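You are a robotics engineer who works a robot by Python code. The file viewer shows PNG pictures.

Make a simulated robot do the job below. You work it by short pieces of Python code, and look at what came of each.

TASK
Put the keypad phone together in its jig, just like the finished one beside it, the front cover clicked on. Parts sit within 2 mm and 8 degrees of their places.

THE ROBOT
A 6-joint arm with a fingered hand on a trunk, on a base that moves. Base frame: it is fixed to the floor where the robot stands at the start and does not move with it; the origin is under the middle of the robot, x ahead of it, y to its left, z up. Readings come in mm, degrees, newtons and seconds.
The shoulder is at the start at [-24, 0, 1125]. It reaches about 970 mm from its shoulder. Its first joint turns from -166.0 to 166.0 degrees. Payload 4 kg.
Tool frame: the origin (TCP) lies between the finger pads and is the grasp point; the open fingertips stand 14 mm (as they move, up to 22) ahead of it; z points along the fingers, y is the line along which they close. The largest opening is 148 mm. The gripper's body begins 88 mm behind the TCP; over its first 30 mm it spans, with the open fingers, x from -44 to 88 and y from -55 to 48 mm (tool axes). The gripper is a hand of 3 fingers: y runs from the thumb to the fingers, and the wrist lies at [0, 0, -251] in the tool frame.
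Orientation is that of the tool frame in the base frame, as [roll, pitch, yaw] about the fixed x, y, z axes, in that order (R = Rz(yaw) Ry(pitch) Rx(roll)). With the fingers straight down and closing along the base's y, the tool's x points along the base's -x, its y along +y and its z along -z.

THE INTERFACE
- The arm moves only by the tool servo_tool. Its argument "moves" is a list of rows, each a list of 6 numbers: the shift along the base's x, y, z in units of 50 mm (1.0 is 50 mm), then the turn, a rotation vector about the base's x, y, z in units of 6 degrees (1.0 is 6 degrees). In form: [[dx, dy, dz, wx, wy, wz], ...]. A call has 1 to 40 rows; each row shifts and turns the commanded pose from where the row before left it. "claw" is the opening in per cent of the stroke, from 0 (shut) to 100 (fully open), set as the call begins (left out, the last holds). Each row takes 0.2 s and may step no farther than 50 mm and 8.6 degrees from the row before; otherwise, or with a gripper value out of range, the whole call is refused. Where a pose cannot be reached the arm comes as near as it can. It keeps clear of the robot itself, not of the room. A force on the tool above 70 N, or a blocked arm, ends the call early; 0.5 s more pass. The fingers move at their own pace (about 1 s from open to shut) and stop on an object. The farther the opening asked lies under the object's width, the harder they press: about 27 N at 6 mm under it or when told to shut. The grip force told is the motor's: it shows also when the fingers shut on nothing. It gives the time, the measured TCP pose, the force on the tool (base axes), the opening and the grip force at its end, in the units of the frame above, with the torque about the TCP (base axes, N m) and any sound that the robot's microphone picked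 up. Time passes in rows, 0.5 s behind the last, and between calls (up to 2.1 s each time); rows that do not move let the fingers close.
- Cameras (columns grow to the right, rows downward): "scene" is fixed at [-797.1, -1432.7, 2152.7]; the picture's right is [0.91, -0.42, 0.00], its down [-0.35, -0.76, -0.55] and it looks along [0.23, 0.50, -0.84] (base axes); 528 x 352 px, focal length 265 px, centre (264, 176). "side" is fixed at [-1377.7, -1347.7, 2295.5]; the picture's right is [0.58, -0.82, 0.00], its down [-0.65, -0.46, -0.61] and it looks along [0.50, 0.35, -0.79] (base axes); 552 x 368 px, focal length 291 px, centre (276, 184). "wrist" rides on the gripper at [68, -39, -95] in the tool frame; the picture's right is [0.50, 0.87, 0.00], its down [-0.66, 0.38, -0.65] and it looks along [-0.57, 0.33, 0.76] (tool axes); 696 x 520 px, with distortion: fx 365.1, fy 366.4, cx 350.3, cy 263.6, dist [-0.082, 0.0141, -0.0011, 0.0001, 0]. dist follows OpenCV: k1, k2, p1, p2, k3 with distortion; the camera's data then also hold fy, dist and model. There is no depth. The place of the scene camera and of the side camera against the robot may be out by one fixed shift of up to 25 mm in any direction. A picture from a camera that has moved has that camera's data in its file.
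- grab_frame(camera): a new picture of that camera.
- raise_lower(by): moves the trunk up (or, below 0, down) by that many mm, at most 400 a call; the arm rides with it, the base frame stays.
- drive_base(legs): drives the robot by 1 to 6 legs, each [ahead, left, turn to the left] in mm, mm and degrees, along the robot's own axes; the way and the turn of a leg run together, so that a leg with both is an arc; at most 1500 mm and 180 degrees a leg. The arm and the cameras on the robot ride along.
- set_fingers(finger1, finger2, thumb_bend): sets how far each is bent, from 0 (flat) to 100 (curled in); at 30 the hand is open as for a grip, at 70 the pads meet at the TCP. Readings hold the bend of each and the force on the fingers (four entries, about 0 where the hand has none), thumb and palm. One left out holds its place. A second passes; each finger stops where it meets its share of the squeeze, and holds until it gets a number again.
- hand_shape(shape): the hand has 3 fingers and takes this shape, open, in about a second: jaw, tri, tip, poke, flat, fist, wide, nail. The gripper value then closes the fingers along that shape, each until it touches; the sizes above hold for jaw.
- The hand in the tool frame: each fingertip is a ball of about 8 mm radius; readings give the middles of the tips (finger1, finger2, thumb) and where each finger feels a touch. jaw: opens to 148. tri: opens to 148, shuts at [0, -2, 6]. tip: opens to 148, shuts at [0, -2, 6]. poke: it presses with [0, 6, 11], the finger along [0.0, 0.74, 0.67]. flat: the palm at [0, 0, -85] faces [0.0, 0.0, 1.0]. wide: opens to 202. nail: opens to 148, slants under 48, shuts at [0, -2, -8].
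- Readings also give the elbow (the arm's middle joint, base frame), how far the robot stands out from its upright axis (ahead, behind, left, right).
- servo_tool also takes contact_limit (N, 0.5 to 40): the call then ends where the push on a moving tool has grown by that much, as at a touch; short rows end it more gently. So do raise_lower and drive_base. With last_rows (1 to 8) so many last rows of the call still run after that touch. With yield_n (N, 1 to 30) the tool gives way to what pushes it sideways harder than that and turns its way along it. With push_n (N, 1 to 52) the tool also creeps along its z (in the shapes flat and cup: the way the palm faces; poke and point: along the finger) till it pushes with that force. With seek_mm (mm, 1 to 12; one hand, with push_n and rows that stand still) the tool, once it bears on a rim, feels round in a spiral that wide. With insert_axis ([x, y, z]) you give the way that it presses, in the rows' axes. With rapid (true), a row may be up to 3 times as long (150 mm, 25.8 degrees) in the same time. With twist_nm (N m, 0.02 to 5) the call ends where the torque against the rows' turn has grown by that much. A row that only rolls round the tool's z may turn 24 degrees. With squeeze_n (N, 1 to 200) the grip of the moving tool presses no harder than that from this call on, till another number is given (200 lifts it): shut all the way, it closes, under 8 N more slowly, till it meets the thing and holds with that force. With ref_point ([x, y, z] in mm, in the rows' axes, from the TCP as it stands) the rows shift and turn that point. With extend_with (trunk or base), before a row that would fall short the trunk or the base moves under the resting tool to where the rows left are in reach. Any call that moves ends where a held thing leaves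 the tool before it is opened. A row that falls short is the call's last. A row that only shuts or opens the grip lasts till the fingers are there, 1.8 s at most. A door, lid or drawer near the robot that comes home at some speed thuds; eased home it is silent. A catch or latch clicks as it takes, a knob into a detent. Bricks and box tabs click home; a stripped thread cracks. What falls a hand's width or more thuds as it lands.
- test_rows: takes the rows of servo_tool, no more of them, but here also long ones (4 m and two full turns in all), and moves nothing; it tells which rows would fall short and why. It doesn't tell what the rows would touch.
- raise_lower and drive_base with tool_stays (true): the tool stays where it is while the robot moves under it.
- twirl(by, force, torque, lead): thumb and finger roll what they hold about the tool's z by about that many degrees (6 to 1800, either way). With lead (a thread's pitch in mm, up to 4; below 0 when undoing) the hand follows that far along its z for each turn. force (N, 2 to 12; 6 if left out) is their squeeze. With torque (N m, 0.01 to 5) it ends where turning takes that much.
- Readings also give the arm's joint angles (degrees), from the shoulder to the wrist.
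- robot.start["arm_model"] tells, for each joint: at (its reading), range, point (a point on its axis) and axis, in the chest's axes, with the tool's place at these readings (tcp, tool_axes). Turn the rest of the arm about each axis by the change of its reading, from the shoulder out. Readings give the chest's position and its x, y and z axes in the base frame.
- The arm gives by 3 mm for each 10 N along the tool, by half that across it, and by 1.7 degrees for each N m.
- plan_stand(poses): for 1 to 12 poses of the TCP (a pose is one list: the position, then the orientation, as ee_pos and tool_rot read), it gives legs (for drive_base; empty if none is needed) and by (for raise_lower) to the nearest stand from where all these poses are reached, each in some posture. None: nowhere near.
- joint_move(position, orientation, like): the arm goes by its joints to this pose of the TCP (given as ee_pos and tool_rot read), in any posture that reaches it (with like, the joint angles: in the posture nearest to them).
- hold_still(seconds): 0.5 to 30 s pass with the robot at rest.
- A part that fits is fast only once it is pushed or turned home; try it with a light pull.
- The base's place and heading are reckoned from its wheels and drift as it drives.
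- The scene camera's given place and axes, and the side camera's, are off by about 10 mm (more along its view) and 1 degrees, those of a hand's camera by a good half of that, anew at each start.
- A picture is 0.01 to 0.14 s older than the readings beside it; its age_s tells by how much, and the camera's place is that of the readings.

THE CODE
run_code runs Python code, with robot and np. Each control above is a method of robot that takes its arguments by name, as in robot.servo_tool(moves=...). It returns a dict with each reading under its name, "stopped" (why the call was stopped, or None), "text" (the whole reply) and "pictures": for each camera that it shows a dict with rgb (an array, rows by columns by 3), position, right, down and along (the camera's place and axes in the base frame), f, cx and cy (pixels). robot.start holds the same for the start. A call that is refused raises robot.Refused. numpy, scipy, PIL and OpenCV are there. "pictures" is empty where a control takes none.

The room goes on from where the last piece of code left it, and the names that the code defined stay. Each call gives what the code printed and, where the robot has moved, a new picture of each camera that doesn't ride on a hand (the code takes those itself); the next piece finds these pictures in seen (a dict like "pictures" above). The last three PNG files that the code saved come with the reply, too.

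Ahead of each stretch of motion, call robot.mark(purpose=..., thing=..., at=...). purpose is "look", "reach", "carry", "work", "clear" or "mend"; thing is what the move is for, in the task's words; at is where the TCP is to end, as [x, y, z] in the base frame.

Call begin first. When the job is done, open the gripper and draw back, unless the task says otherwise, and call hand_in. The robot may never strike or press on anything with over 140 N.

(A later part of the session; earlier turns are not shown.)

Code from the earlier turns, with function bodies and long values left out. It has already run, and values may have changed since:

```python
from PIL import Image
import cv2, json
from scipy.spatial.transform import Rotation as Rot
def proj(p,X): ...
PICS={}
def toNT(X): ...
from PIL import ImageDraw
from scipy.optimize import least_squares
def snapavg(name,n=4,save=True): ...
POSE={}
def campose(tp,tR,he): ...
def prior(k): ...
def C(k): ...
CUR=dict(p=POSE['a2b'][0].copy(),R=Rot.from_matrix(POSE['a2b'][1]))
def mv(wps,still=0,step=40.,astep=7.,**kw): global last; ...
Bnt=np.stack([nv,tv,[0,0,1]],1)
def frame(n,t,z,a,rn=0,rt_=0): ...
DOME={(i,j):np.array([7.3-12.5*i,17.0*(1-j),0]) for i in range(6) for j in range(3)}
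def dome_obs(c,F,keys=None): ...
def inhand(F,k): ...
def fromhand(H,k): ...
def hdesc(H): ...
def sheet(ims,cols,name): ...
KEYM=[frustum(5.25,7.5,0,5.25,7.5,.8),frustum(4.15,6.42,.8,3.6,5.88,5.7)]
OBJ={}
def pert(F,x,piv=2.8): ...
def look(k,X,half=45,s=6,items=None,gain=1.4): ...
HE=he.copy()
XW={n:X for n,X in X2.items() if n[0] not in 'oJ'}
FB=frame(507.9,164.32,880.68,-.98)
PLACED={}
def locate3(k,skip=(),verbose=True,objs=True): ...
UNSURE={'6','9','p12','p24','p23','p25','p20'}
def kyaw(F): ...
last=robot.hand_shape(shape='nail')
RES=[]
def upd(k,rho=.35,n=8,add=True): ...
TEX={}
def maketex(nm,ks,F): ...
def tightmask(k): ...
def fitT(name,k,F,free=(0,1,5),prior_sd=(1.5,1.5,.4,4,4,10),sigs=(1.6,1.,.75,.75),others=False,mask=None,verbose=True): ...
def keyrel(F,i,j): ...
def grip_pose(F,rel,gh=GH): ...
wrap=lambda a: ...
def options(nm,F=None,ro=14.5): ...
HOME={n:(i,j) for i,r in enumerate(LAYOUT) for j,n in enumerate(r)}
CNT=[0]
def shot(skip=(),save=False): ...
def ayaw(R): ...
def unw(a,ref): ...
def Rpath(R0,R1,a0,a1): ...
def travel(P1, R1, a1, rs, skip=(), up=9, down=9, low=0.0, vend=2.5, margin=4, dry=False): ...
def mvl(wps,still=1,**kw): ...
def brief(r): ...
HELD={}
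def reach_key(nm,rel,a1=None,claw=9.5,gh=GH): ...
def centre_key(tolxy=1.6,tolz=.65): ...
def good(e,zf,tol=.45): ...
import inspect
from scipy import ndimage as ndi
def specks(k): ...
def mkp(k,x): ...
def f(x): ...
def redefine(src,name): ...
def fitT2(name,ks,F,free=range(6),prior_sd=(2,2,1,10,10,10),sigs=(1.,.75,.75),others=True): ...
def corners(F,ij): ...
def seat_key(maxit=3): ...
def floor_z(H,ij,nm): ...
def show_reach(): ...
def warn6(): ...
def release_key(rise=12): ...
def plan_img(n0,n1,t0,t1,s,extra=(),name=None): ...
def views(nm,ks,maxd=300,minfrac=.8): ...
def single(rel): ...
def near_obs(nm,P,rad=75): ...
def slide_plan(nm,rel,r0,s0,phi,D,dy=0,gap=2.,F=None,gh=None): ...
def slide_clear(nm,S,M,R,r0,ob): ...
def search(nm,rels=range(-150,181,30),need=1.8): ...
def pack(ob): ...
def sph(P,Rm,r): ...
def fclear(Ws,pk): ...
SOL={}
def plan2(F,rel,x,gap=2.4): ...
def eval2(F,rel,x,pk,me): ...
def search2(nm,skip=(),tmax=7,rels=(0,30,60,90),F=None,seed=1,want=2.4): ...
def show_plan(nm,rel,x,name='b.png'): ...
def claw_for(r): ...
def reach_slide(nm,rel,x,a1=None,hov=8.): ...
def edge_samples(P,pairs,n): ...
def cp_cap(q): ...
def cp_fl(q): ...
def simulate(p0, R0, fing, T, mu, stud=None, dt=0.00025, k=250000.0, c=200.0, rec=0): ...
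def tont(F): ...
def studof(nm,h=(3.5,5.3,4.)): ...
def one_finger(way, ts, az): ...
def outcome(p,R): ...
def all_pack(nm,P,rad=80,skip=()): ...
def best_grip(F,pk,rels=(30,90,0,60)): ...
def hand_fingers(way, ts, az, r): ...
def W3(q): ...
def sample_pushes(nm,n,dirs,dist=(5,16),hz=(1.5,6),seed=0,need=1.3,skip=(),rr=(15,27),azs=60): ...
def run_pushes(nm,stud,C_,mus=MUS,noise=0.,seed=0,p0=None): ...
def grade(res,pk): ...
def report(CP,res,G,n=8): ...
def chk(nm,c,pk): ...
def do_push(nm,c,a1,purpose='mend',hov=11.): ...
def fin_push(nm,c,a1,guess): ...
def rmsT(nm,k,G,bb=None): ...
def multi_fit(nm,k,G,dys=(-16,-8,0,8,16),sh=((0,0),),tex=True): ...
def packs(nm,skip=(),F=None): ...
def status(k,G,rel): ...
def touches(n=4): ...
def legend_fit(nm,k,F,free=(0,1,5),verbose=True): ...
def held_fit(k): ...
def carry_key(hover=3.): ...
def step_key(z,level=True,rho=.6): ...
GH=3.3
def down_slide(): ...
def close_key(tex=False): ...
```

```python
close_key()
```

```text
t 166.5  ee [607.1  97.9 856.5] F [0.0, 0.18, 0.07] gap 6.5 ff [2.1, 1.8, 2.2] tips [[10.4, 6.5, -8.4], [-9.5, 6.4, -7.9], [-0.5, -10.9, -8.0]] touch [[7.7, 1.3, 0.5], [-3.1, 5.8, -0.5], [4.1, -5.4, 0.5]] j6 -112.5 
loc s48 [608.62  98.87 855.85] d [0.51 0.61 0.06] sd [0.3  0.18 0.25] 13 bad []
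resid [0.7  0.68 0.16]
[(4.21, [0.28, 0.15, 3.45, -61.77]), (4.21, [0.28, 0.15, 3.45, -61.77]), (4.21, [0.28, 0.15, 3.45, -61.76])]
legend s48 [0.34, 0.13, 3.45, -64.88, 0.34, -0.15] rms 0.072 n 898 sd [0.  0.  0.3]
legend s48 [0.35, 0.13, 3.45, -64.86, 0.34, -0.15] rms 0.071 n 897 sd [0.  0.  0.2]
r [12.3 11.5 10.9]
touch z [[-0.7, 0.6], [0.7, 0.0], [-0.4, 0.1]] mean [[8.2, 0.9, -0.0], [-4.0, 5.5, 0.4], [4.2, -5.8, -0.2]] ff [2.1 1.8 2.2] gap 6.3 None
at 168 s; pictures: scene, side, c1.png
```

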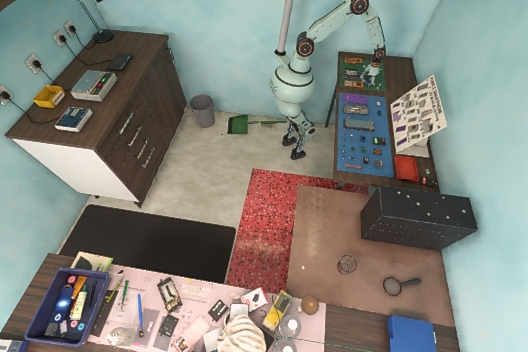

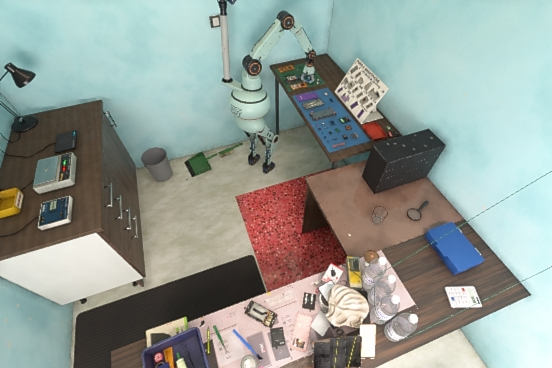

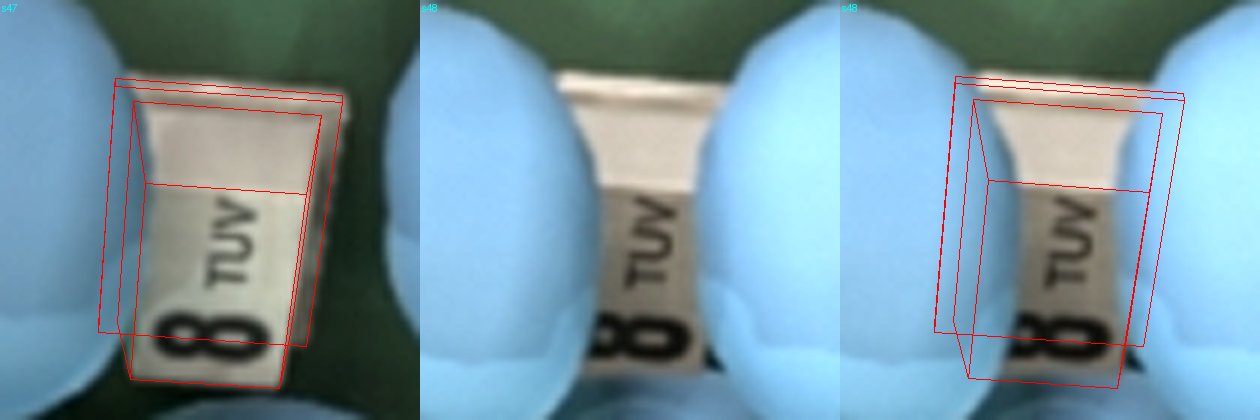

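```python
def held_fit(k):
    nm=HELD['nm'];F0=fromhand(HELD['H'],k);F=legend_fit(nm,k,F0,verbose=False);F=legend_fit(nm,k,F,verbose=False)
    if abs(wrap(kyaw(F)-kyaw(F0)))<1.5: F=legend_fit(nm,k,F0,free=(0,1),verbose=False)
    if np.linalg.norm(F[0]-F0[0])>.4 or abs(wrap(kyaw(F)-kyaw(F0)))>1: print('WARNING moved in hand',hdesc(inhand(F,k)))
    HELD['H']=inhand(F,k);HELD['kl']=k;e=keyrel(F,*HOME[nm]);HELD['e']=e
    print('key vs pocket',e.round(2).tolist(),'in hand',hdesc(HELD['H']));return F,e
def show_held():
    k=HELD['kl'];H=HELD['H'];k2=HELD['k2']
    sheet([look(k2,fromhand(H,k2)[0],35,6,items=[],gain=2.),look(k,fromhand(H,k)[0],35,6,items=[],gain=1.8),look(k,fromhand(H,k)[0],35,6,items=[(KEYM,fromhand(H,k))],gain=1.8)],3,'c1.png')
k=carry_key(3);show_held();warn6()
```

```text
t 170.2  ee [463.3 163.7 888.4] F [0.1, -0.2, -0.1] gap 6.2 ff [1.7, 1.8, 1.9] tips [[10.4, 6.5, -8.4], [-9.5, 6.4, -7.9], [-0.5, -10.9, -8.0]] touch [[6.9, 1.4, -0.1], [-3.6, 5.6, -0.3], [3.4, -5.5, 0.2]] j6 -145.5 
loc s49 [464.91 163.8  887.43] d [ 0.03 -0.59 -0.7 ] sd [0.15 0.14 0.22] 7 bad ['p00']
resid [-0.18 -1.15 -0.65]
key vs pocket [-0.51, -1.49, 3.29, 0.07, 0.17, -0.03] in hand [0.32, 0.13, 3.45, -64.86, 0.34, -0.15]
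floor 2.5
free fit in hand [0.52, 0.33, 3.38, -64.76, 1.7, 1.06]
at 170 s; pictures: scene, side, c1.png
```

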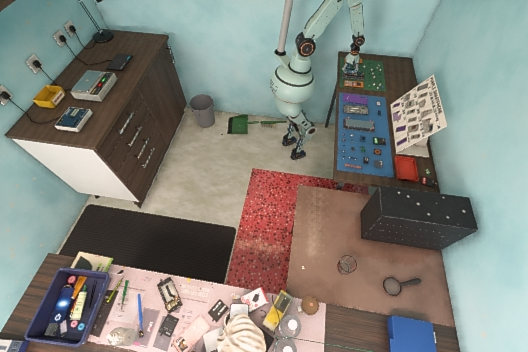

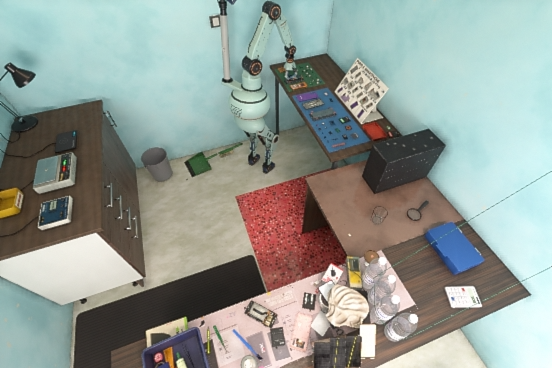

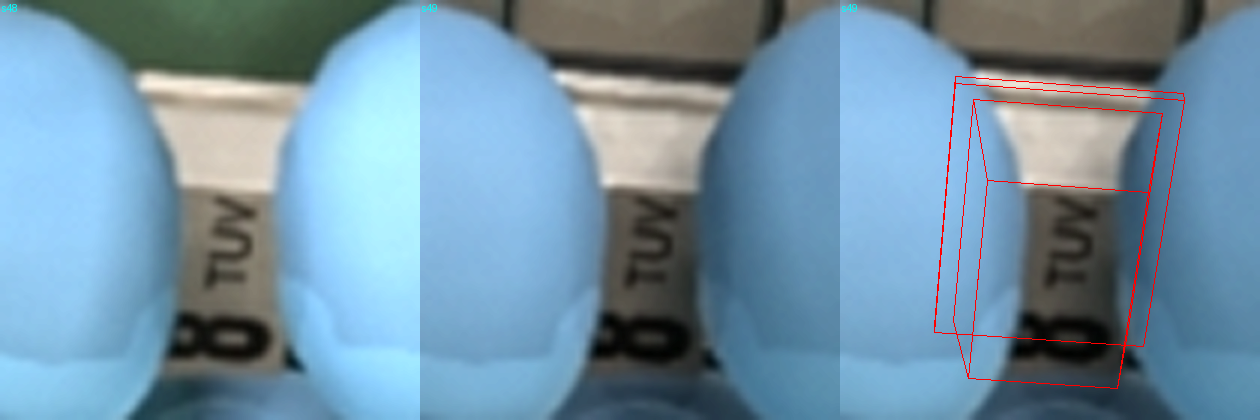

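```python
print(dome_obs(C(k),FB,[j for j in DOME if j not in PLACED.values()]))
I=Image.fromarray(np.clip(PICS[k]['rgb']*1.4,0,255).astype(np.uint8)).resize((1392,1040),Image.BICUBIC);d=ImageDraw.Draw(I)
for j in DOME:
    u,v=(proj(C(k),FB[0]+FB[1]@DOME[j])[0]+.5)*2;d.ellipse([u-2,v-2,u+2,v+2],fill='red')
for n,X in XW.items():
    if (X-C(k)['position'])@C(k)['along']>20 and not(n[0]=='d' and n[1].isdigit()):
        u,v=(proj(C(k),X)[0]+.5)*2;d.ellipse([u-2,v-2,u+2,v+2],fill='yellow');d.text((u+4,v),n,fill='yellow')
I.save('a.png')
```

```text
{}
at 170 s; pictures: a.png
```

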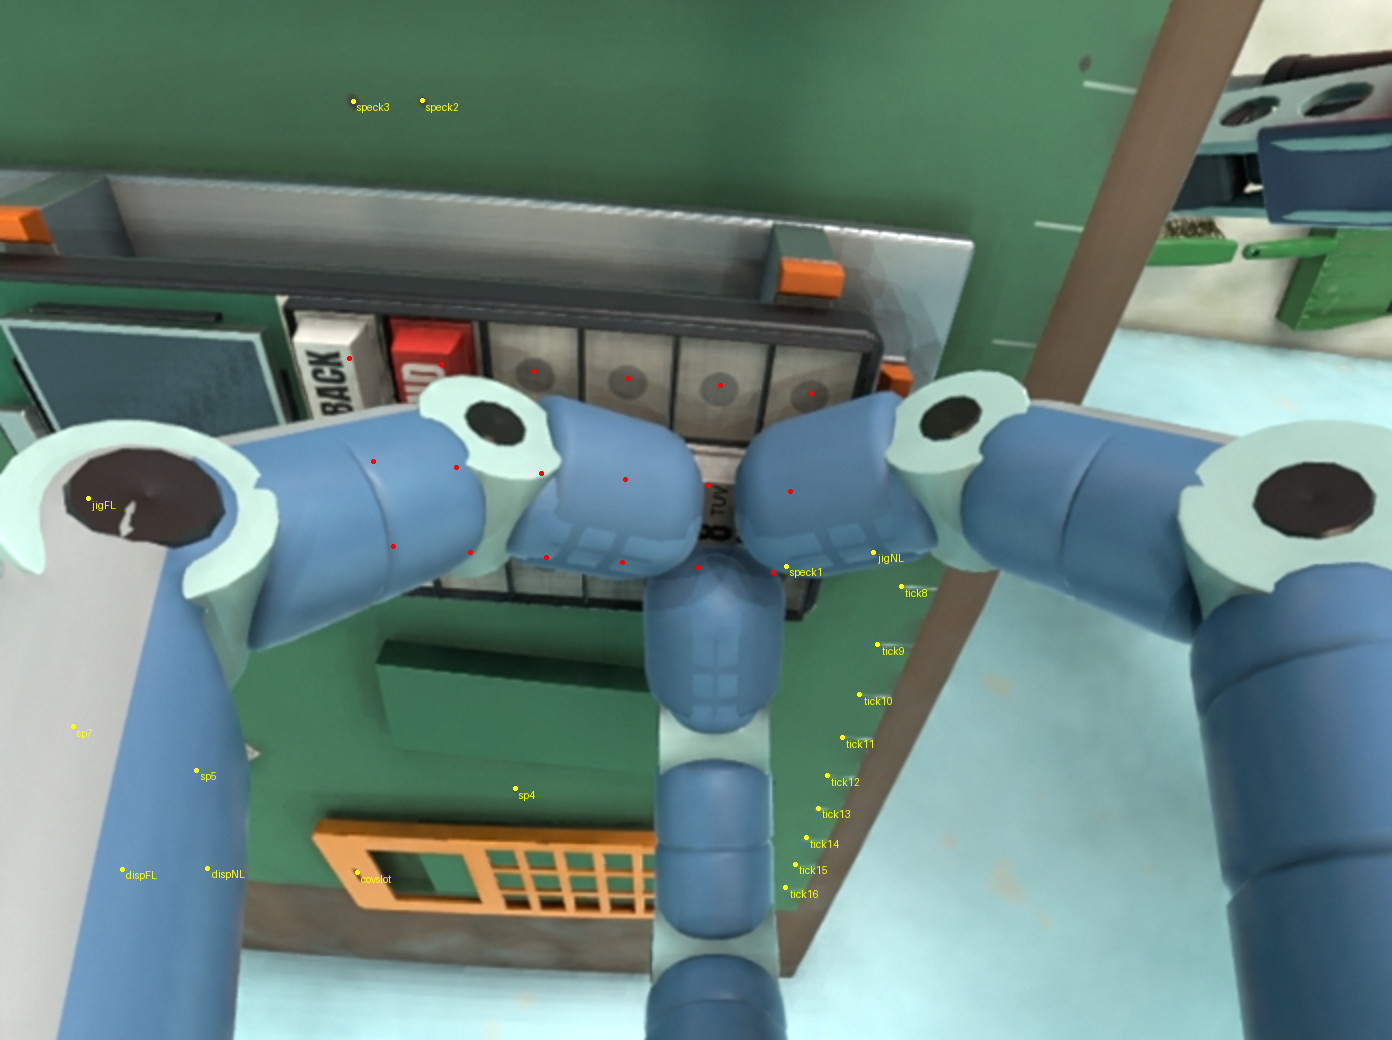

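```python
print(TEX.keys(),list(DOME.items())[:3])
def occl(k):
    p=PICS[k]
    if 'oc' not in p:
        m=cv2.dilate(tightmask(k),np.ones((3,3),np.uint8));im=cv2.GaussianBlur(p['rgb'].astype(np.float32),(0,0),.7)
        w=((im[...,1]>140)&(im[...,1]>im[...,0]*1.1)&(im[...,2]>im[...,0]*1.03)).astype(np.uint8);w=cv2.morphologyEx(w,cv2.MORPH_OPEN,np.ones((3,3),np.uint8));w[:175]=0
        n,lab,st,_=cv2.connectedComponentsWithStats(w);w=np.isin(lab,[i for i in range(1,n) if st[i,4]>120]).astype(np.uint8)
        m=cv2.morphologyEx(np.maximum(m,cv2.dilate(w,np.ones((5,5),np.uint8))),cv2.MORPH_CLOSE,np.ones((3,3),np.uint8))
        m=ndi.binary_fill_holes(m[:,:]) if False else m
        for pts in ([(0,208),(135,215),(135,330),(120,400),(120,520),(0,520)],[(696,208),(590,212),(585,320),(615,450),(615,520),(696,520)],[(215,195),(275,195),(275,275),(215,290)],[(445,190),(510,190),(500,290),(450,280)]): cv2.fillPoly(m,[np.array(pts,np.int32)],1)
        p['oc']=m
    return p['oc']
def hidden_by_keys(c,X,skip=()):
    # is the ray to X blocked by a placed key?
    o=c['position'];hid=np.zeros(len(X),bool)
    for nm in PLACED:
        if nm in skip: continue
        F=OBJ[nm][1];a=(o-F[0])@F[1];B=(X-F[0])@F[1]
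        for z in (.6,2.,3.5,5.7):
            s=(z-B[:,2])/(a[2]-B[:,2]);q=B+(a-B)*s[:,None];hid|=(s>.001)&(np.abs(q[:,0])<5.4-.2*z)&(np.abs(q[:,1])<7.7-.2*z)
    return hid
def dome_fit(k,j,F=None):
    F=FB if F is None else F;c=C(k);X0=F[0]+F[1]@DOME[j];g=np.arange(-3.9,3.91,.2);A_,B_=np.meshgrid(g,g);sel=np.hypot(A_,B_)<3.9;Q=np.stack([A_[sel],B_[sel],0*A_[sel]],1)
    X=X0+Q@F[1].T;uv=proj(c,X)
    if (X0-c['position'])@c['along']<20 or uv.min()<3 or uv[:,0].max()>692 or uv[:,1].max()>516: return None
    ok=(occl(k)[np.round(uv[:,1]).astype(int),np.round(uv[:,0]).astype(int)]==0)&~hidden_by_keys(c,X)
    if ok.mean()<.62: return None
    y=np.log(ndi.map_coordinates(c['rgb'].astype(np.float32).mean(2),[uv[ok,1],uv[ok,0]],order=1)+5);a,b=Q[ok,0],Q[ok,1];px=np.linalg.norm(X0-c['position'])/365
    def fit(x):
        t=1/(1+np.exp((np.hypot(a-x[0],b-x[1])-2.45)/(.45*px+.03)));A=np.stack([t,a*0+1,a,b,a*b,a*a-b*b,t*a,t*b],1);co=np.linalg.lstsq(A,y,rcond=None)[0];return A@co-y,co
    st=min(([p,q] for p in np.arange(-1.2,1.3,.4) for q in np.arange(-1.2,1.3,.4)),key=lambda x:(fit(x)[0]**2).sum())
    s=least_squares(lambda x:fit(x)[0],st,loss='soft_l1',f_scale=.03);r,co=fit(s.x)
    if co[0]>-.1 or r.std()>-.3*co[0] or np.abs(s.x).max()>1.6: return None
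    return proj(c,X0+F[1]@[s.x[0],s.x[1],0])[0],s.x,r.std()/-co[0]
for q in ['s49','s45','s28','s22','s6']:
    print(q,{j:(o[1].round(2).tolist(),round(o[2],2)) for j in DOME if j not in PLACED.values() for o in [dome_fit(q,j)] if o is not None})
```

```text
dict_keys(['END', '7', 'BACK', '2', 'TORCH', '8']) [((0, 0), array([ 7.3, 17. ,  0. ])), ((0, 1), array([7.3, 0. , 0. ])), ((0, 2), array([  7.3, -17. ,   0. ]))]
s49 {(2, 2): ([-0.06, 0.64], np.float64(0.11)), (3, 2): ([0.06, 0.8], np.float64(0.13)), (4, 2): ([0.14, 0.65], np.float64(0.12)), (5, 2): ([0.25, 0.56], np.float64(0.17))}
s45 {(1, 1): ([0.0, -0.0], np.float64(0.21)), (2, 2): ([0.0, 0.0], np.float64(0.12)), (3, 1): ([0.0, 0.0], np.float64(0.16)), (3, 2): ([-0.0, 0.0], np.float64(0.12)), (4, 1): ([0.0, -0.0], np.float64(0.13)), (4, 2): ([0.0, 0.0], np.float64(0.13)), (5, 0): ([0.0, 0.0], np.float64(0.1)), (5, 1): ([0.0, 0.0], np.float64(0.13)), (5, 2): ([0.0, 0.0], np.float64(0.12))}
s28 {(0, 0): ([0.0, 0.0], np.float64(0.16)), (1, 0): ([0.0, 0.0], np.float64(0.14)), (1, 1): ([0.03, 0.21], np.float64(0.11)), (2, 0): ([0.0, 0.0], np.float64(0.16)), (3, 0): ([0.01, 0.3], np.float64(0.17)), (3, 2): ([-0.05, 0.28], np.float64(0.11)), (5, 2): ([-0.08, 0.4], np.float64(0.08))}
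s22 {(1, 0): ([0.0, 0.0], np.float64(0.15)), (1, 1): ([-0.0, 0.0], np.float64(0.18)), (2, 0): ([0.0, 0.0], np.float64(0.13)), (2, 2): ([0.0, 0.0], np.float64(0.12)), (3, 0): ([0.0, -0.0], np.float64(0.14)), (3, 1): ([0.0, 0.0], np.float64(0.11)), (3, 2): ([0.0, 0.0], np.float64(0.12)), (4, 1): ([0.0, 0.0], np.float64(0.13)), (4, 2): ([0.0, 0.0], np.float64(0.11))}
s6 {(2, 2): ([0.0, 0.0], np.float64(0.11)), (3, 1): ([0.0, -0.0], np.float64(0.16)), (3, 2): ([-0.0, 0.0], np.float64(0.11)), (4, 1): ([0.0, -0.0], np.float64(0.11)), (4, 2): ([0.0, 0.0], np.float64(0.1)), (5, 1): ([0.0, 0.0], np.float64(0.1)), (5, 2): ([0.0, 0.0], np.float64(0.1))}
at 170 s; pictures: none, as the robot has not moved
```

```python
src=inspect.getsource(dome_fit).replace("s=least_squares(lambda x:fit(x)[0],st,loss='soft_l1',f_scale=.03);r,co=fit(s.x)","s=least_squares(lambda x:fit(x-3)[0],np.array(st)+3,loss='soft_l1',f_scale=.03);s.x=s.x-3;r,co=fit(s.x)");redefine(src,'dome_fit')
_g1=np.arange(-36,37)/10;_g2=np.arange(-59,60)/10;_A,_B=np.meshgrid(_g1,_g2,indexing='ij')
def legend_obs(nm,k,F=None,search=1.2):
    F=OBJ[nm][1] if F is None else F;T,Vd=TEX[nm];c=C(k);sel=(np.abs(_A)<3.05)&(np.abs(_B)<5.3)&(Vd>0);sel[1::2]=False;sel[:,1::2]=False
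    if (F[0]-c['position'])@c['along']<20: return None
    Xk=np.stack([_A[sel],_B[sel],np.full(sel.sum(),5.7)],1);t=T[sel];uv=proj(c,F[0]+Xk@F[1].T)
    ins=(uv[:,0]>5)&(uv[:,0]<690)&(uv[:,1]>5)&(uv[:,1]<514)
    if ins.sum()<400: return None
    oc=cv2.dilate(occl(k),np.ones((3,3),np.uint8));ok=ins.copy();ok[ins]=oc[np.round(uv[ins,1]).astype(int),np.round(uv[ins,0]).astype(int)]==0
    if ok.sum()<450 or t[ok].std()<.1: return None
    I=c['rgb'].astype(np.float32);I=I.min(2) if nm in('END','CALL','OK') else I.mean(2);Xk=Xk[ok];t=t[ok];a,b=Xk[:,0]/3,Xk[:,1]/5
    A=np.stack([a*0+1,a,b,a*b,a*a,b*b,t,t*t],1);Pn=np.linalg.pinv(A);P0=np.linalg.pinv(A[:,:6])
    def smp(x):
        uv=proj(c,F[0]+(Xk+[x[0],x[1],0])@F[1].T);return np.log(ndi.map_coordinates(I,[uv[:,1],uv[:,0]],order=1)+8)
    def res(x):
        y=smp(x);return (A@(Pn@y)-y)/(A[:,:6]@(P0@y)-y).std()
    gr=np.arange(-search,search+.01,.3);st=min(([p,q] for p in gr for q in gr),key=lambda x:(res(x)**2).sum())
    s=least_squares(lambda x:res(x-3),np.array(st)+3,diff_step=.01);x=s.x-3;q=s.fun.std()
    if q>.55 or np.abs(x).max()>search+.4: return None
    w=np.abs(t-t.mean());cen=(Xk*w[:,None]).sum(0)/w.sum()
    return F[0]+F[1]@cen,proj(c,F[0]+F[1]@(cen+[x[0],x[1],0]))[0],x,q
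def locate_body(k,skip=(),verbose=True,rounds=2):
    pr=prior(k);mk=lambda x:(pr[0]+x[:3],Rot.from_rotvec(x[3:],degrees=True).as_matrix()@pr[1]);P3=POSE[k][0].copy()
    for rd in range(rounds):
        items=[]
        for j in DOME:
            if j in PLACED.values() or (skip and j in [HOME[s] for s in skip]): continue
            o=dome_fit(k,j)
            if o is not None: items.append(('J%d%d'%j,FB[0]+FB[1]@DOME[j],o[0],.15))
        for nm in PLACED:
            if nm in skip or nm in UNSURE or nm not in OBJ: continue
            o=legend_obs(nm,k)
            if o is not None: items.append((nm,o[0],o[1],.25))
        if len(items)<2: print('few body features',len(items));return items
        X=np.array([q[1] for q in items]);uv=np.array([q[2] for q in items]);w=np.array([q[3] for q in items])[:,None]
        s=least_squares(lambda x:np.r_[(mk(x)[0]-P3)/.5,x[3:]/.12,((proj(campose(*mk(x),HE),X)-uv)/w).ravel()],np.zeros(6),loss='soft_l1',f_scale=1.5);POSE[k]=mk(s.x)
    sd=np.sqrt(np.diag(np.linalg.inv(s.jac.T@s.jac)));e=np.linalg.norm(s.fun[6:].reshape(-1,2),axis=1)*w[:,0]
    if verbose: print('body loc',k,toNT(POSE[k][0]).round(2).tolist(),'moved',(Bnt.T@(POSE[k][0]-P3)).round(2).tolist(),'rot',s.x[3:].round(2).tolist(),'sd',sd[:3].round(2).tolist(),' '.join('%s:%.1f'%(q[0],z) for q,z in zip(items,e)))
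    return items
SAVEP=dict(PLACED)
for q,pl in (('s6',['END','7']),('s14',['END','7']),('s22',['END','7','BACK']),('s28',['END','7','BACK','2']),('s45',list(SAVEP)),('s49',list(SAVEP))):
    PLACED.clear();PLACED.update({n:SAVEP[n] for n in pl});locate_body(q,skip=['BACK'] if q=='s14' else [])
    print('    ',{n:o[2].round(2).tolist() for n in pl for o in [legend_obs(n,q)] if o is not None})
PLACED.clear();PLACED.update(SAVEP)
```

```text
body loc s6 [467.54, 180.26, 898.6] moved [-0.09, -0.05, 0.25] rot [0.06, -0.04, 0.04] sd [0.05, 0.04, 0.1] J22:0.1 J31:0.3 J32:0.1 J41:0.1 J42:0.1 J50:0.1 J51:0.0 J52:0.1 7:0.4
     {'7': [0.04, 0.13]}
body loc s14 [516.23, 147.27, 899.04] moved [-0.04, -0.04, 0.04] rot [0.02, 0.01, 0.06] sd [0.03, 0.04, 0.07] J00:0.0 J01:0.2 J10:0.1 J11:0.0 J20:0.1 J21:0.0 J22:0.1 J30:0.1 J31:0.1 J32:0.1 J41:0.0 J42:0.1 J51:0.1 J52:0.0 END:0.4 7:0.4
     {'END': [0.03, -0.14], '7': [-0.06, -0.06]}
body loc s22 [516.58, 146.37, 897.7] moved [-0.11, -0.09, 0.38] rot [0.15, -0.07, 0.07] sd [0.04, 0.04, 0.1] J10:0.3 J11:0.2 J20:0.1 J21:0.0 J22:0.1 J30:0.0 J31:0.1 J32:0.0 J41:0.1 J42:0.1 END:0.2 7:0.3 BACK:0.5
     {'END': [0.05, 0.02], '7': [-0.04, 0.03], 'BACK': [0.14, -0.11]}
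body loc s28 [486.15, 164.66, 896.76] moved [0.01, -0.28, -0.28] rot [0.01, -0.17, 0.19] sd [0.04, 0.05, 0.1] J00:0.1 J01:0.2 J10:0.1 J11:0.3 J20:0.0 J30:0.2 J32:0.0 J52:0.2 2:0.3
     {'2': [0.01, -0.11]}
body loc s45 [517.06, 163.58, 898.27] moved [-0.02, -0.05, 0.17] rot [0.0, 0.01, 0.11] sd [0.05, 0.05, 0.11] J11:0.5 J22:0.1 J31:0.1 J32:0.1 J41:0.1 J42:0.1 J50:0.0 J51:0.1 J52:0.3 END:0.2 7:0.5 BACK:0.6 2:0.1 TORCH:0.3
     {'END': [0.04, 0.04], '7': [-0.12, 0.1], 'BACK': [0.14, -0.09], '2': [-0.03, -0.0], 'TORCH': [0.07, 0.05]}
body loc s49 [464.83, 162.99, 887.76] moved [-0.08, -0.81, 0.33] rot [-0.0, 0.03, 0.11] sd [0.05, 0.06, 0.13] J22:0.4 J32:0.5 J42:0.1 J52:0.2 END:0.3 BACK:0.7
     {'END': [0.02, 0.07], 'BACK': [0.13, -0.1]}
at 170 s; pictures: none, as the robot has not moved
```

```python
def learn(k,items):
    if sum(q[0][0]=='J' for q in items)>=4:
        for q in items:
            if q[0] in PLACED:
                o=legend_obs(q[0],k)
                if o is not None:
                    F=OBJ[q[0]][1];f=.4 if np.abs(o[2]).max()<.3 else .9;OBJ[q[0]]=(KEYM,(F[0]+F[1]@np.r_[o[2]*f,0],F[1]))
def shotb(skip=()):
    CNT[0]+=1;k='s%d'%CNT[0];snapavg(k,n=3,save=False);locate3(k,skip=skip,verbose=False);learn(k,locate_body(k,skip=skip));return k
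for q in ('s45','s49'): learn(q,locate_body(q,verbose=False))
for f in (carry_key,step_key): redefine(inspect.getsource(f).replace('k=shot();','k=shotb();'),f.__name__)
redefine(inspect.getsource(release_key).replace('PLACED[nm]=ij;k=shot();','k=shotb([nm]);PLACED[nm]=ij;'),'release_key')
RES.pop();upd('s49');held_fit('s49')
F,e=step_key(2.8);print(good(e,2.8));show_held()
```

```text
resid [-0.25 -1.89 -0.3 ]
key vs pocket [-0.58, -2.34, 3.69, -0.04, 0.18, 0.01] in hand [0.32, 0.14, 3.45, -64.86, 0.34, -0.15]
t 170.7  ee [464.8 166.1 888.2] F [0.2, -0.5, 0.5] gap 6.2 ff [1.7, 1.8, 1.8] tips [[10.4, 6.5, -8.4], [-9.5, 6.4, -7.9], [-0.5, -10.9, -8.0]] touch [[7.0, 0.6, -0.6], [-4.4, 6.8, 0.2], [4.3, -6.0, -0.3]] j6 -145.0 
body loc s50 [465.6, 165.04, 887.88] moved [0.02, -0.19, 0.35] rot [-0.02, 0.01, 0.06] sd [0.04, 0.04, 0.1] J22:0.1 J32:0.1 J42:0.1 J52:0.1 END:0.1 BACK:0.3
resid [ 0.1  -1.22  0.44]
key vs pocket [0.15, -0.25, 3.74, 0.04, 0.02, -0.01] in hand [0.31, 0.13, 3.45, -64.86, 0.34, -0.15]
True
at 171 s; pictures: scene, side, c1.png
```

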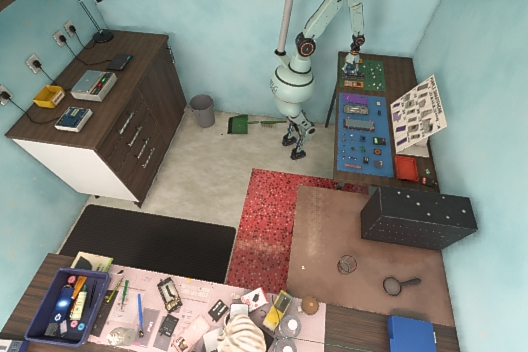

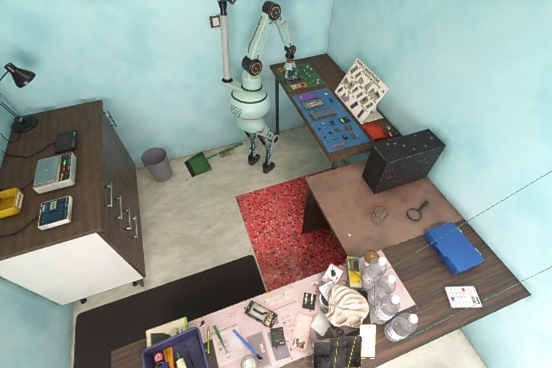

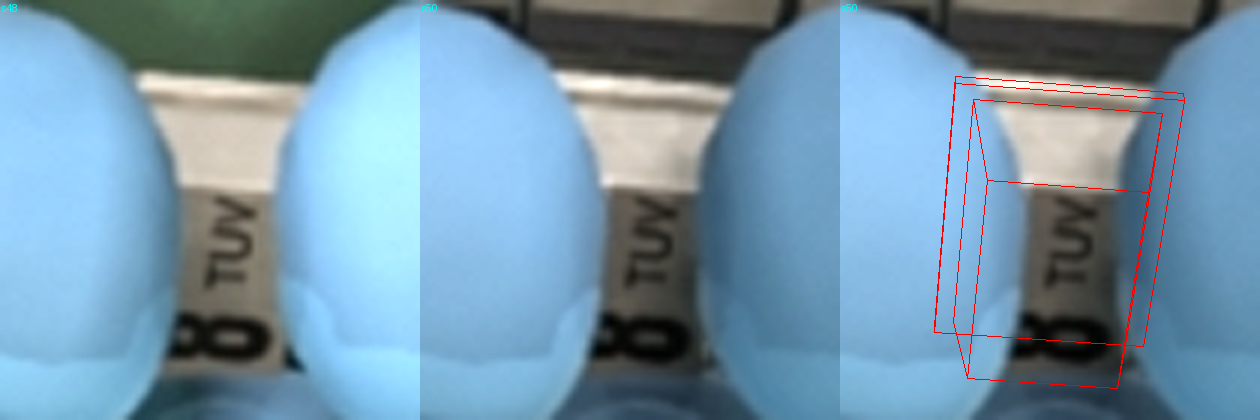

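```python
F,e=step_key(2.6,rho=.9)
if good(e,2.6): release_key()
else: show_held()
```

```text
t 171.4  ee [466.2 166.5 886.9] F [0.0, 0.1, 0.1] gap 6.2 ff [1.8, 1.8, 1.8] tips [[10.4, 6.5, -8.4], [-9.5, 6.4, -7.9], [-0.5, -10.9, -8.0]] touch [[6.9, 0.3, 0.4], [-3.1, 6.4, -0.1], [3.8, -6.5, -0.3]] j6 -145.0 
body loc s51 [465.5, 165.75, 886.22] moved [0.09, -0.2, 0.28] rot [-0.02, 0.01, 0.04] sd [0.04, 0.04, 0.1] J22:0.1 J32:0.2 J42:0.1 J52:0.0 END:0.0 BACK:0.2
resid [-0.04 -0.55 -0.04]
key vs pocket [0.03, 0.49, 2.09, -0.05, 0.09, -0.13] in hand [0.31, 0.16, 3.45, -64.86, 0.34, -0.15]
at 171 s; pictures: scene, side, c1.png
```

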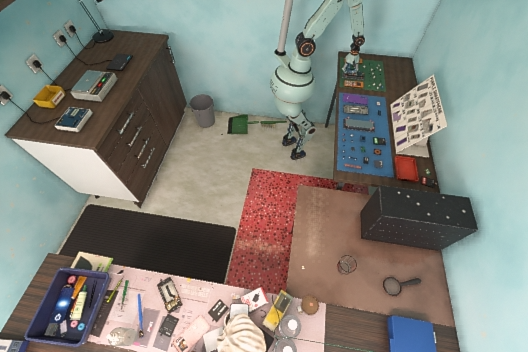

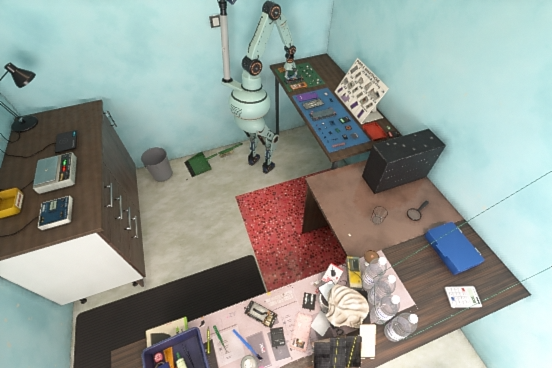

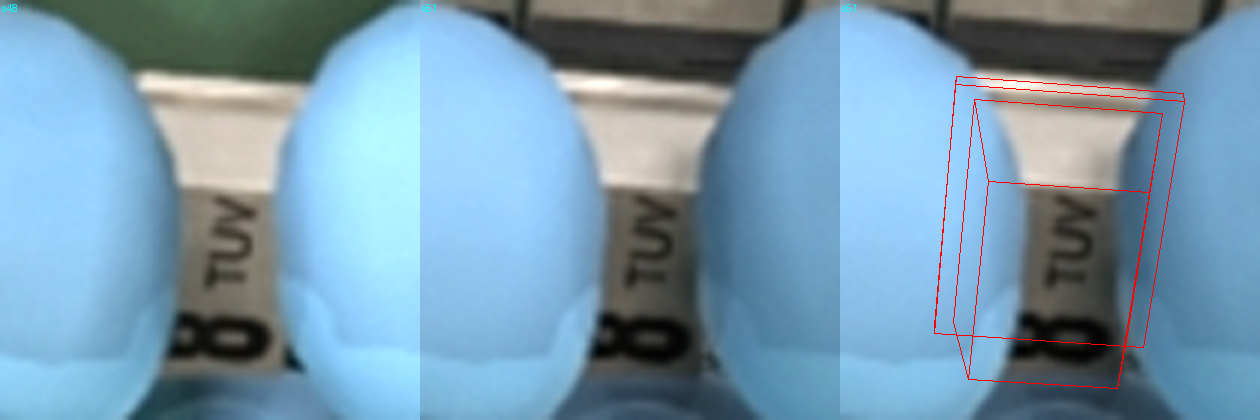

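```python
def nudge(du,dv,dz=0.):
    mv([(CUR['p']+FB[1]@[du,dv,dz],CUR['R'],2.)],still=0)
    if last['stopped']: RES[:]=[]
    k=shotb();upd(k);return held_fit(k)
F,e=nudge(0,-.6)
if good(e,2.6): release_key()
```

```text
t 171.6  ee [466.2 166.4 886.9] F [0.6, 0.3, 0.6] gap 6.2 ff [1.9, 1.9, 1.9] tips [[10.4, 6.5, -8.4], [-9.5, 6.4, -7.9], [-0.5, -10.9, -8.0]] touch [[6.9, 1.9, -0.4], [-3.9, 5.8, 0.0], [3.7, -5.4, 0.5]] j6 -145.0 
body loc s52 [465.45, 165.62, 886.22] moved [0.08, -0.27, 0.41] rot [-0.02, 0.02, 0.02] sd [0.04, 0.04, 0.09] J22:0.1 J32:0.1 J42:0.2 J52:0.0 END:0.0 BACK:0.2
resid [-0.15 -0.07 -0.03]
key vs pocket [-0.02, 0.35, 2.08, -0.09, 0.08, -0.12] in hand [0.31, 0.16, 3.45, -64.86, 0.34, -0.15]
t 172.4  ee [466.2 166.4 886.9] F [0.03, 0.14, 0.02] gap 10.7 ff [0.0, 0.0, 0.0] tips [[12.4, 6.5, -8.0], [-10.5, 7.2, -8.1], [0.5, -13.4, -8.3]] touch None j6 -145.0 
t 173.2  ee [464.7 164.7 899. ] F [0.9, -0.8, 0.1] gap 10.8 ff [0.0, 0.0, 0.1] tips [[12.4, 6.5, -8.0], [-11.6, 6.8, -7.8], [0.5, -13.4, -8.3]] touch None j6 -144.6 
body loc s53 [465.35, 165.18, 898.75] moved [-0.05, -0.0, 0.03] rot [-0.1, -0.0, 0.12] sd [0.05, 0.06, 0.11] J22:0.1 J32:0.0 J42:0.1 J52:0.1 END:0.1 7:0.8 BACK:0.0
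resid [-0.36 -0.43  0.44]
SEAT 8 [-0.04, 0.05, 0.55, 1.59, -1.65, 1.6] flat fit [0.09, 0.25, 0.45, 1.49]
at 173 s; pictures: scene, side, c2.png
```

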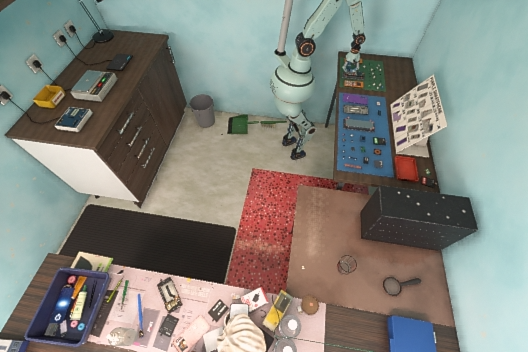

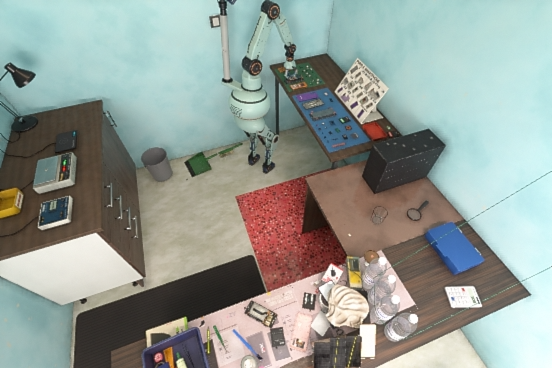

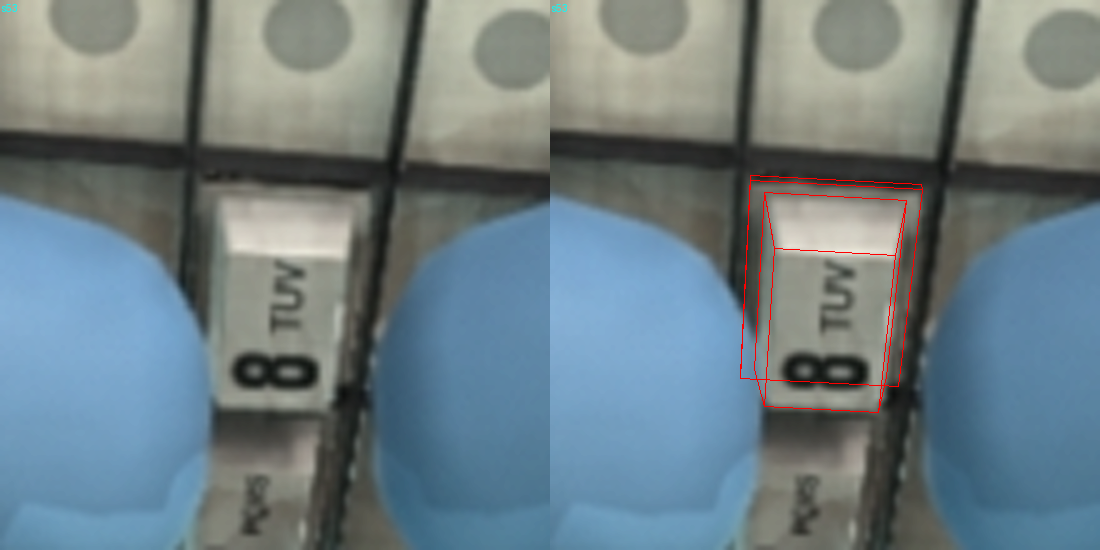

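```python
for q in ('s24','s32'):
    c=C(q);F=OBJ['OK'][1];X=F[0]+np.array([[0,5,5.7],[2.8,0,5.7],[-2.8,0,5.7],[-4,0,3],[0,6.3,3],[-5,0,.6]])@F[1].T;uv=np.round(proj(c,X)).astype(int);print([c['rgb'][v,u].tolist() for u,v in uv])
for q in ('s48','s49','s39','s27','s53'):
    im=PICS[q]['rgb'].astype(float)[200:300,300:410];m=cv2.erode(tightmask(q),np.ones((5,5),np.uint8))[200:300,300:410]>0
    print(q,np.percentile(im[m][:,2]/im[m][:,1],[1,50,99,99.9]).round(2),np.percentile(im[m][:,1]/im[m][:,0],[.1,1,50,99]).round(2))
print([o for o in options('OK')])
```

```text
[[122, 149, 195], [127, 152, 180], [179, 195, 219], [72, 98, 130], [25, 49, 77], [138, 158, 170]]
[[62, 105, 159], [165, 180, 195], [58, 88, 131], [41, 70, 108], [26, 51, 75], [46, 72, 107]]
s48 [1.1 1.2 1.2 1.3] [1.2 1.3 1.4 1.9]
s49 [1.2 1.2 1.3 1.3] [1.2 1.3 1.4 1.7]
s39 [1.1 1.2 1.2 1.3] [1.2 1.3 1.5 2. ]
s27 [1.1 1.2 1.3 1.3] [1.1 1.1 1.6 1.8]
s53 [1.2 1.2 1.3 1.3] [1.3 1.3 1.4 1.7]
[(-150, -161, (3.6, 'p25')), (-120, -131, (3.7, 'p25')), (-90, -101, (3.6, 'p25')), (-60, -71, (3.6, 'p25')), (-30, -41, (3.6, 'p25')), (0, -11, (3.7, 'p25')), (30, 19, (3.6, 'p25')), (60, 49, (3.6, 'p25')), (90, 79, (3.6, 'p25')), (120, 109, (3.7, 'p25')), (150, 139, (3.6, 'p25')), (180, 169, (3.6, 'p25'))]
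at 173 s; pictures: none, as the robot has not moved
```

```python
def tightmask(k):
    p=PICS[k]
    if 'tm' not in p:
        im=cv2.GaussianBlur(p['rgb'].astype(np.float32),(0,0),.6);r,g,b=im[...,0],im[...,1],im[...,2]
        m=((b>1.08*g)&(b>1.22*r)&(b<1.37*g)).astype(np.uint8);m0=cv2.morphologyEx(m,cv2.MORPH_OPEN,np.ones((3,3),np.uint8));m=cv2.morphologyEx(m,cv2.MORPH_OPEN,cv2.getStructuringElement(cv2.MORPH_ELLIPSE,(11,11)))
        n,lab,st,_=cv2.connectedComponentsWithStats(m);m=np.isin(lab,[i for i in range(1,n) if st[i,4]>1000]).astype(np.uint8)
        m=cv2.dilate(m,np.ones((3,3),np.uint8))&m0;m=ndi.binary_fill_holes(m).astype(np.uint8) if False else m
        n,lab,st,_=cv2.connectedComponentsWithStats(1-m,connectivity=4)
        for i in range(1,n):
            if st[i,4]<900 and not(335<st[i,0]+st[i,2]/2<375 and st[i,1]<285): m[lab==i]=1
        p['tm']=cv2.dilate(m,np.ones((3,3),np.uint8))
    return p['tm']
X0=[14.9,0,0,0,0,0,0]
def plan2(F,rel,x,gap=2.4):
    r0,s0,phi,T_,dy,tx,ty=x
    i,d=single(rel);l=np.array([-d[1],d[0],0]);P0,R=grip_pose(F,rel,GH);d=F[1]@d;l=F[1]@l
    R=Rot.from_rotvec(F[1][:,2]*dy,degrees=True)*R
    u=-d*np.cos(np.radians(phi))+l*np.sin(np.radians(phi))
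    if x is X0: gap=3.6
    S=P0-d*(r0-11.3-gap)+l*s0;M=S+u*T_
    return S,M,R
k=reach_slide('OK',60,X0,hov=7.)
I=PICS[k]['rgb'].copy();I[(tightmask(k)>0)&(cv2.erode(tightmask(k),np.ones((3,3),np.uint8))==0)]=[255,0,0];Image.fromarray(I[150:400,200:520]).resize((960,750),Image.NEAREST).save('a.png')
```

```text
t 175.8  ee [708.   55.6 868.3] F [-0.1, -0.2, 0.5] gap 13.0 ff [0.0, 0.0, 0.1] tips [[12.9, 6.9, -7.7], [-13.5, 7.2, -7.6], [-0.1, -15.0, -7.9]] touch None j6 -146.2 
loc s54 [708.77  56.41 869.46] d [0.24 0.16 0.65] sd [0.2  0.41 0.33] 16 bad []
resid [ 1.82  0.84 -0.92]
OK [706.73, 56.27, 860.4, -9.92, 0.0, 0.0] rms 3.7 sd [0.02 0.01 0.14] 1
plan now ((np.float64(3.530855408226893), 'p25'), np.float64(2.3464969917359024), np.float64(3.2999999999999523)) hand off [-2.  -0.1  1.2] r [14.6 15.3 15. ]
at 176 s; pictures: scene, side, c1.png, a.png
```

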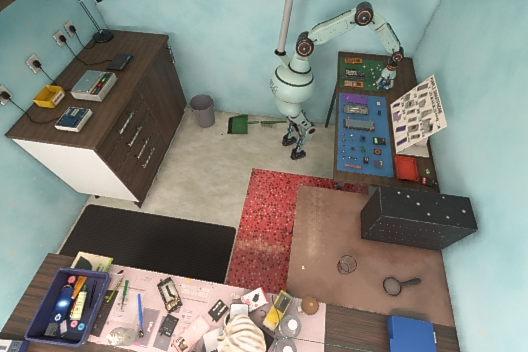

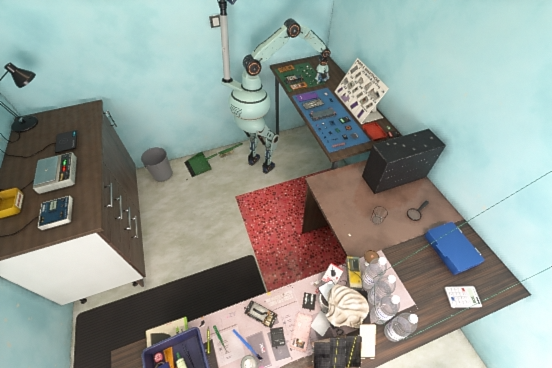

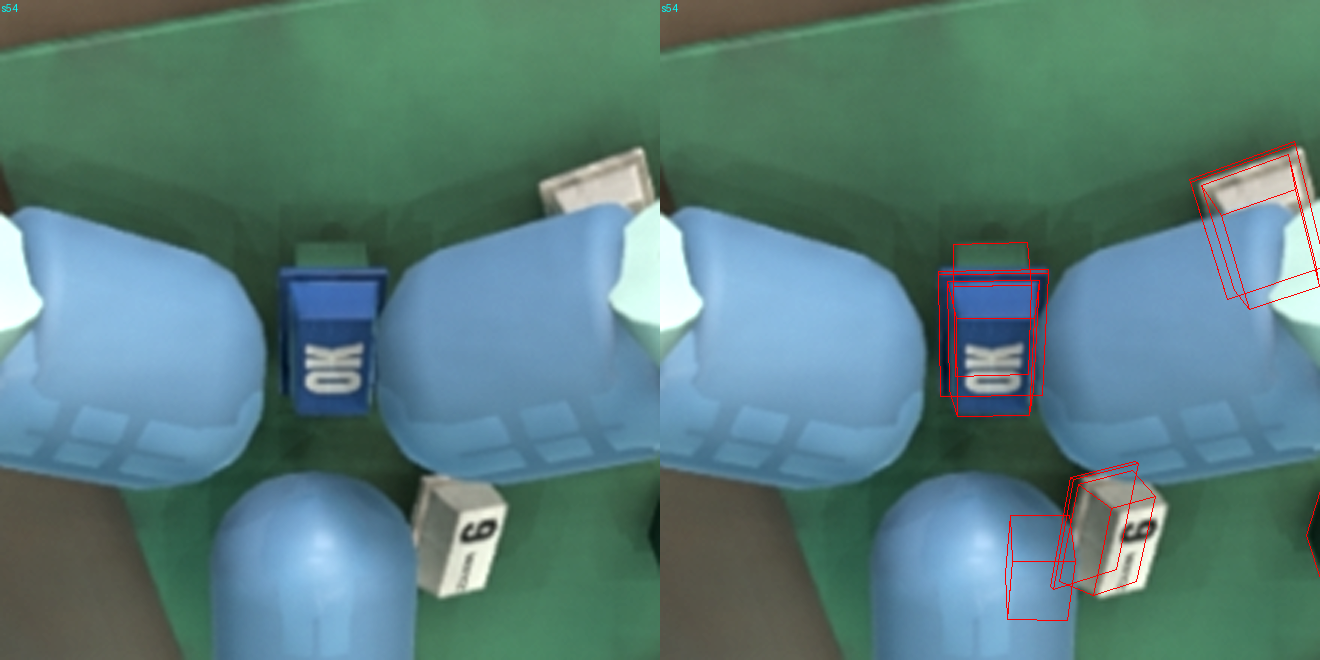

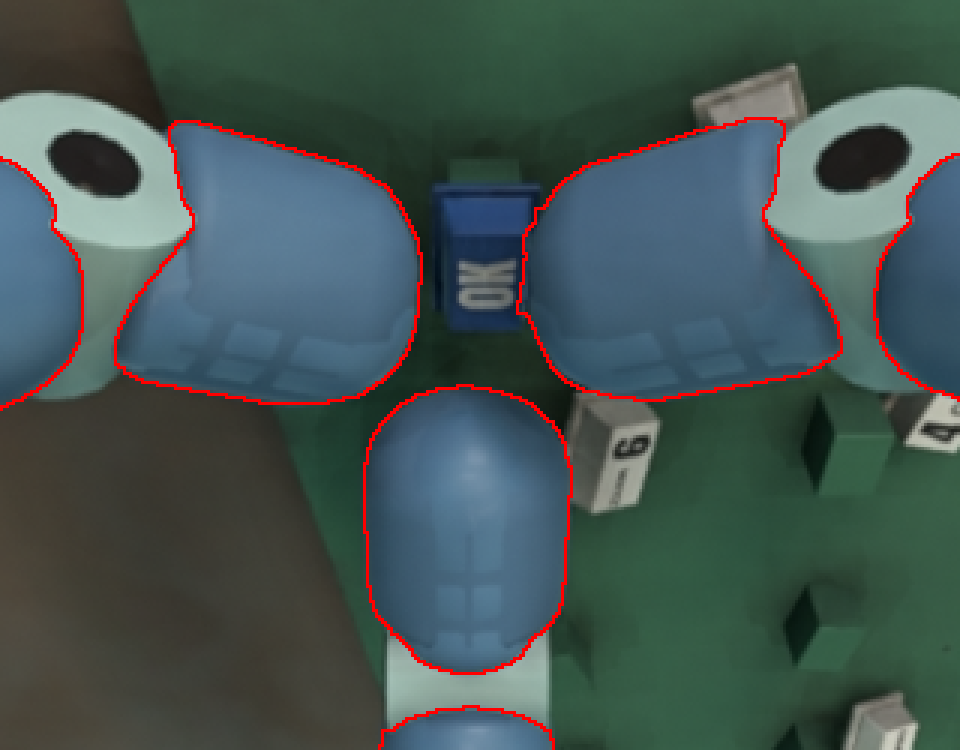

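```python
down_slide();G=OBJ['OK'][1];k=HELD['k']
def ready(tol=1.7):
    k=HELD['k'];G=OBJ[HELD['nm']][1];o=(grip_pose(G,HELD['rel'],GH)[0]-POSE[k][0])@G[1];return np.hypot(*o[:2])<tol and -.45<o[2]<.6
if ready(): close_key()
```

```text
t 176.8  ee [704.7  56.7 863.4] F [0.6, -0.9, -0.4] gap 13.0 ff [0.1, 0.1, 0.0] tips [[12.9, 6.9, -7.7], [-13.5, 7.2, -7.6], [-0.1, -15.0, -7.9]] touch None j6 -146.7 
loc s55 [706.54  57.71 862.99] d [ 0.83 -0.43 -0.41] sd [0.21 0.45 0.38] 14 bad []
resid [ 0.41  1.66 -0.91]
[(3.95, [706.53, 56.68, 860.4, -10.08]), (3.95, [706.53, 56.67, 860.4, -10.11]), (3.95, [706.53, 56.67, 860.4, -10.12])]
tips in key frame [[-12.6, -6.7, 10.3], [0.4, 16.3, 10.2], [12.9, -6.4, 10.4]] height 2.59 rel 60.0 hand tilt [-0.3  0.1]
closing clearance (np.float64(2.4799688919834404), 'p25') centre off (key frame) [ 0.2 -1.   0.7]
at 177 s; pictures: scene, side, c1.png
```

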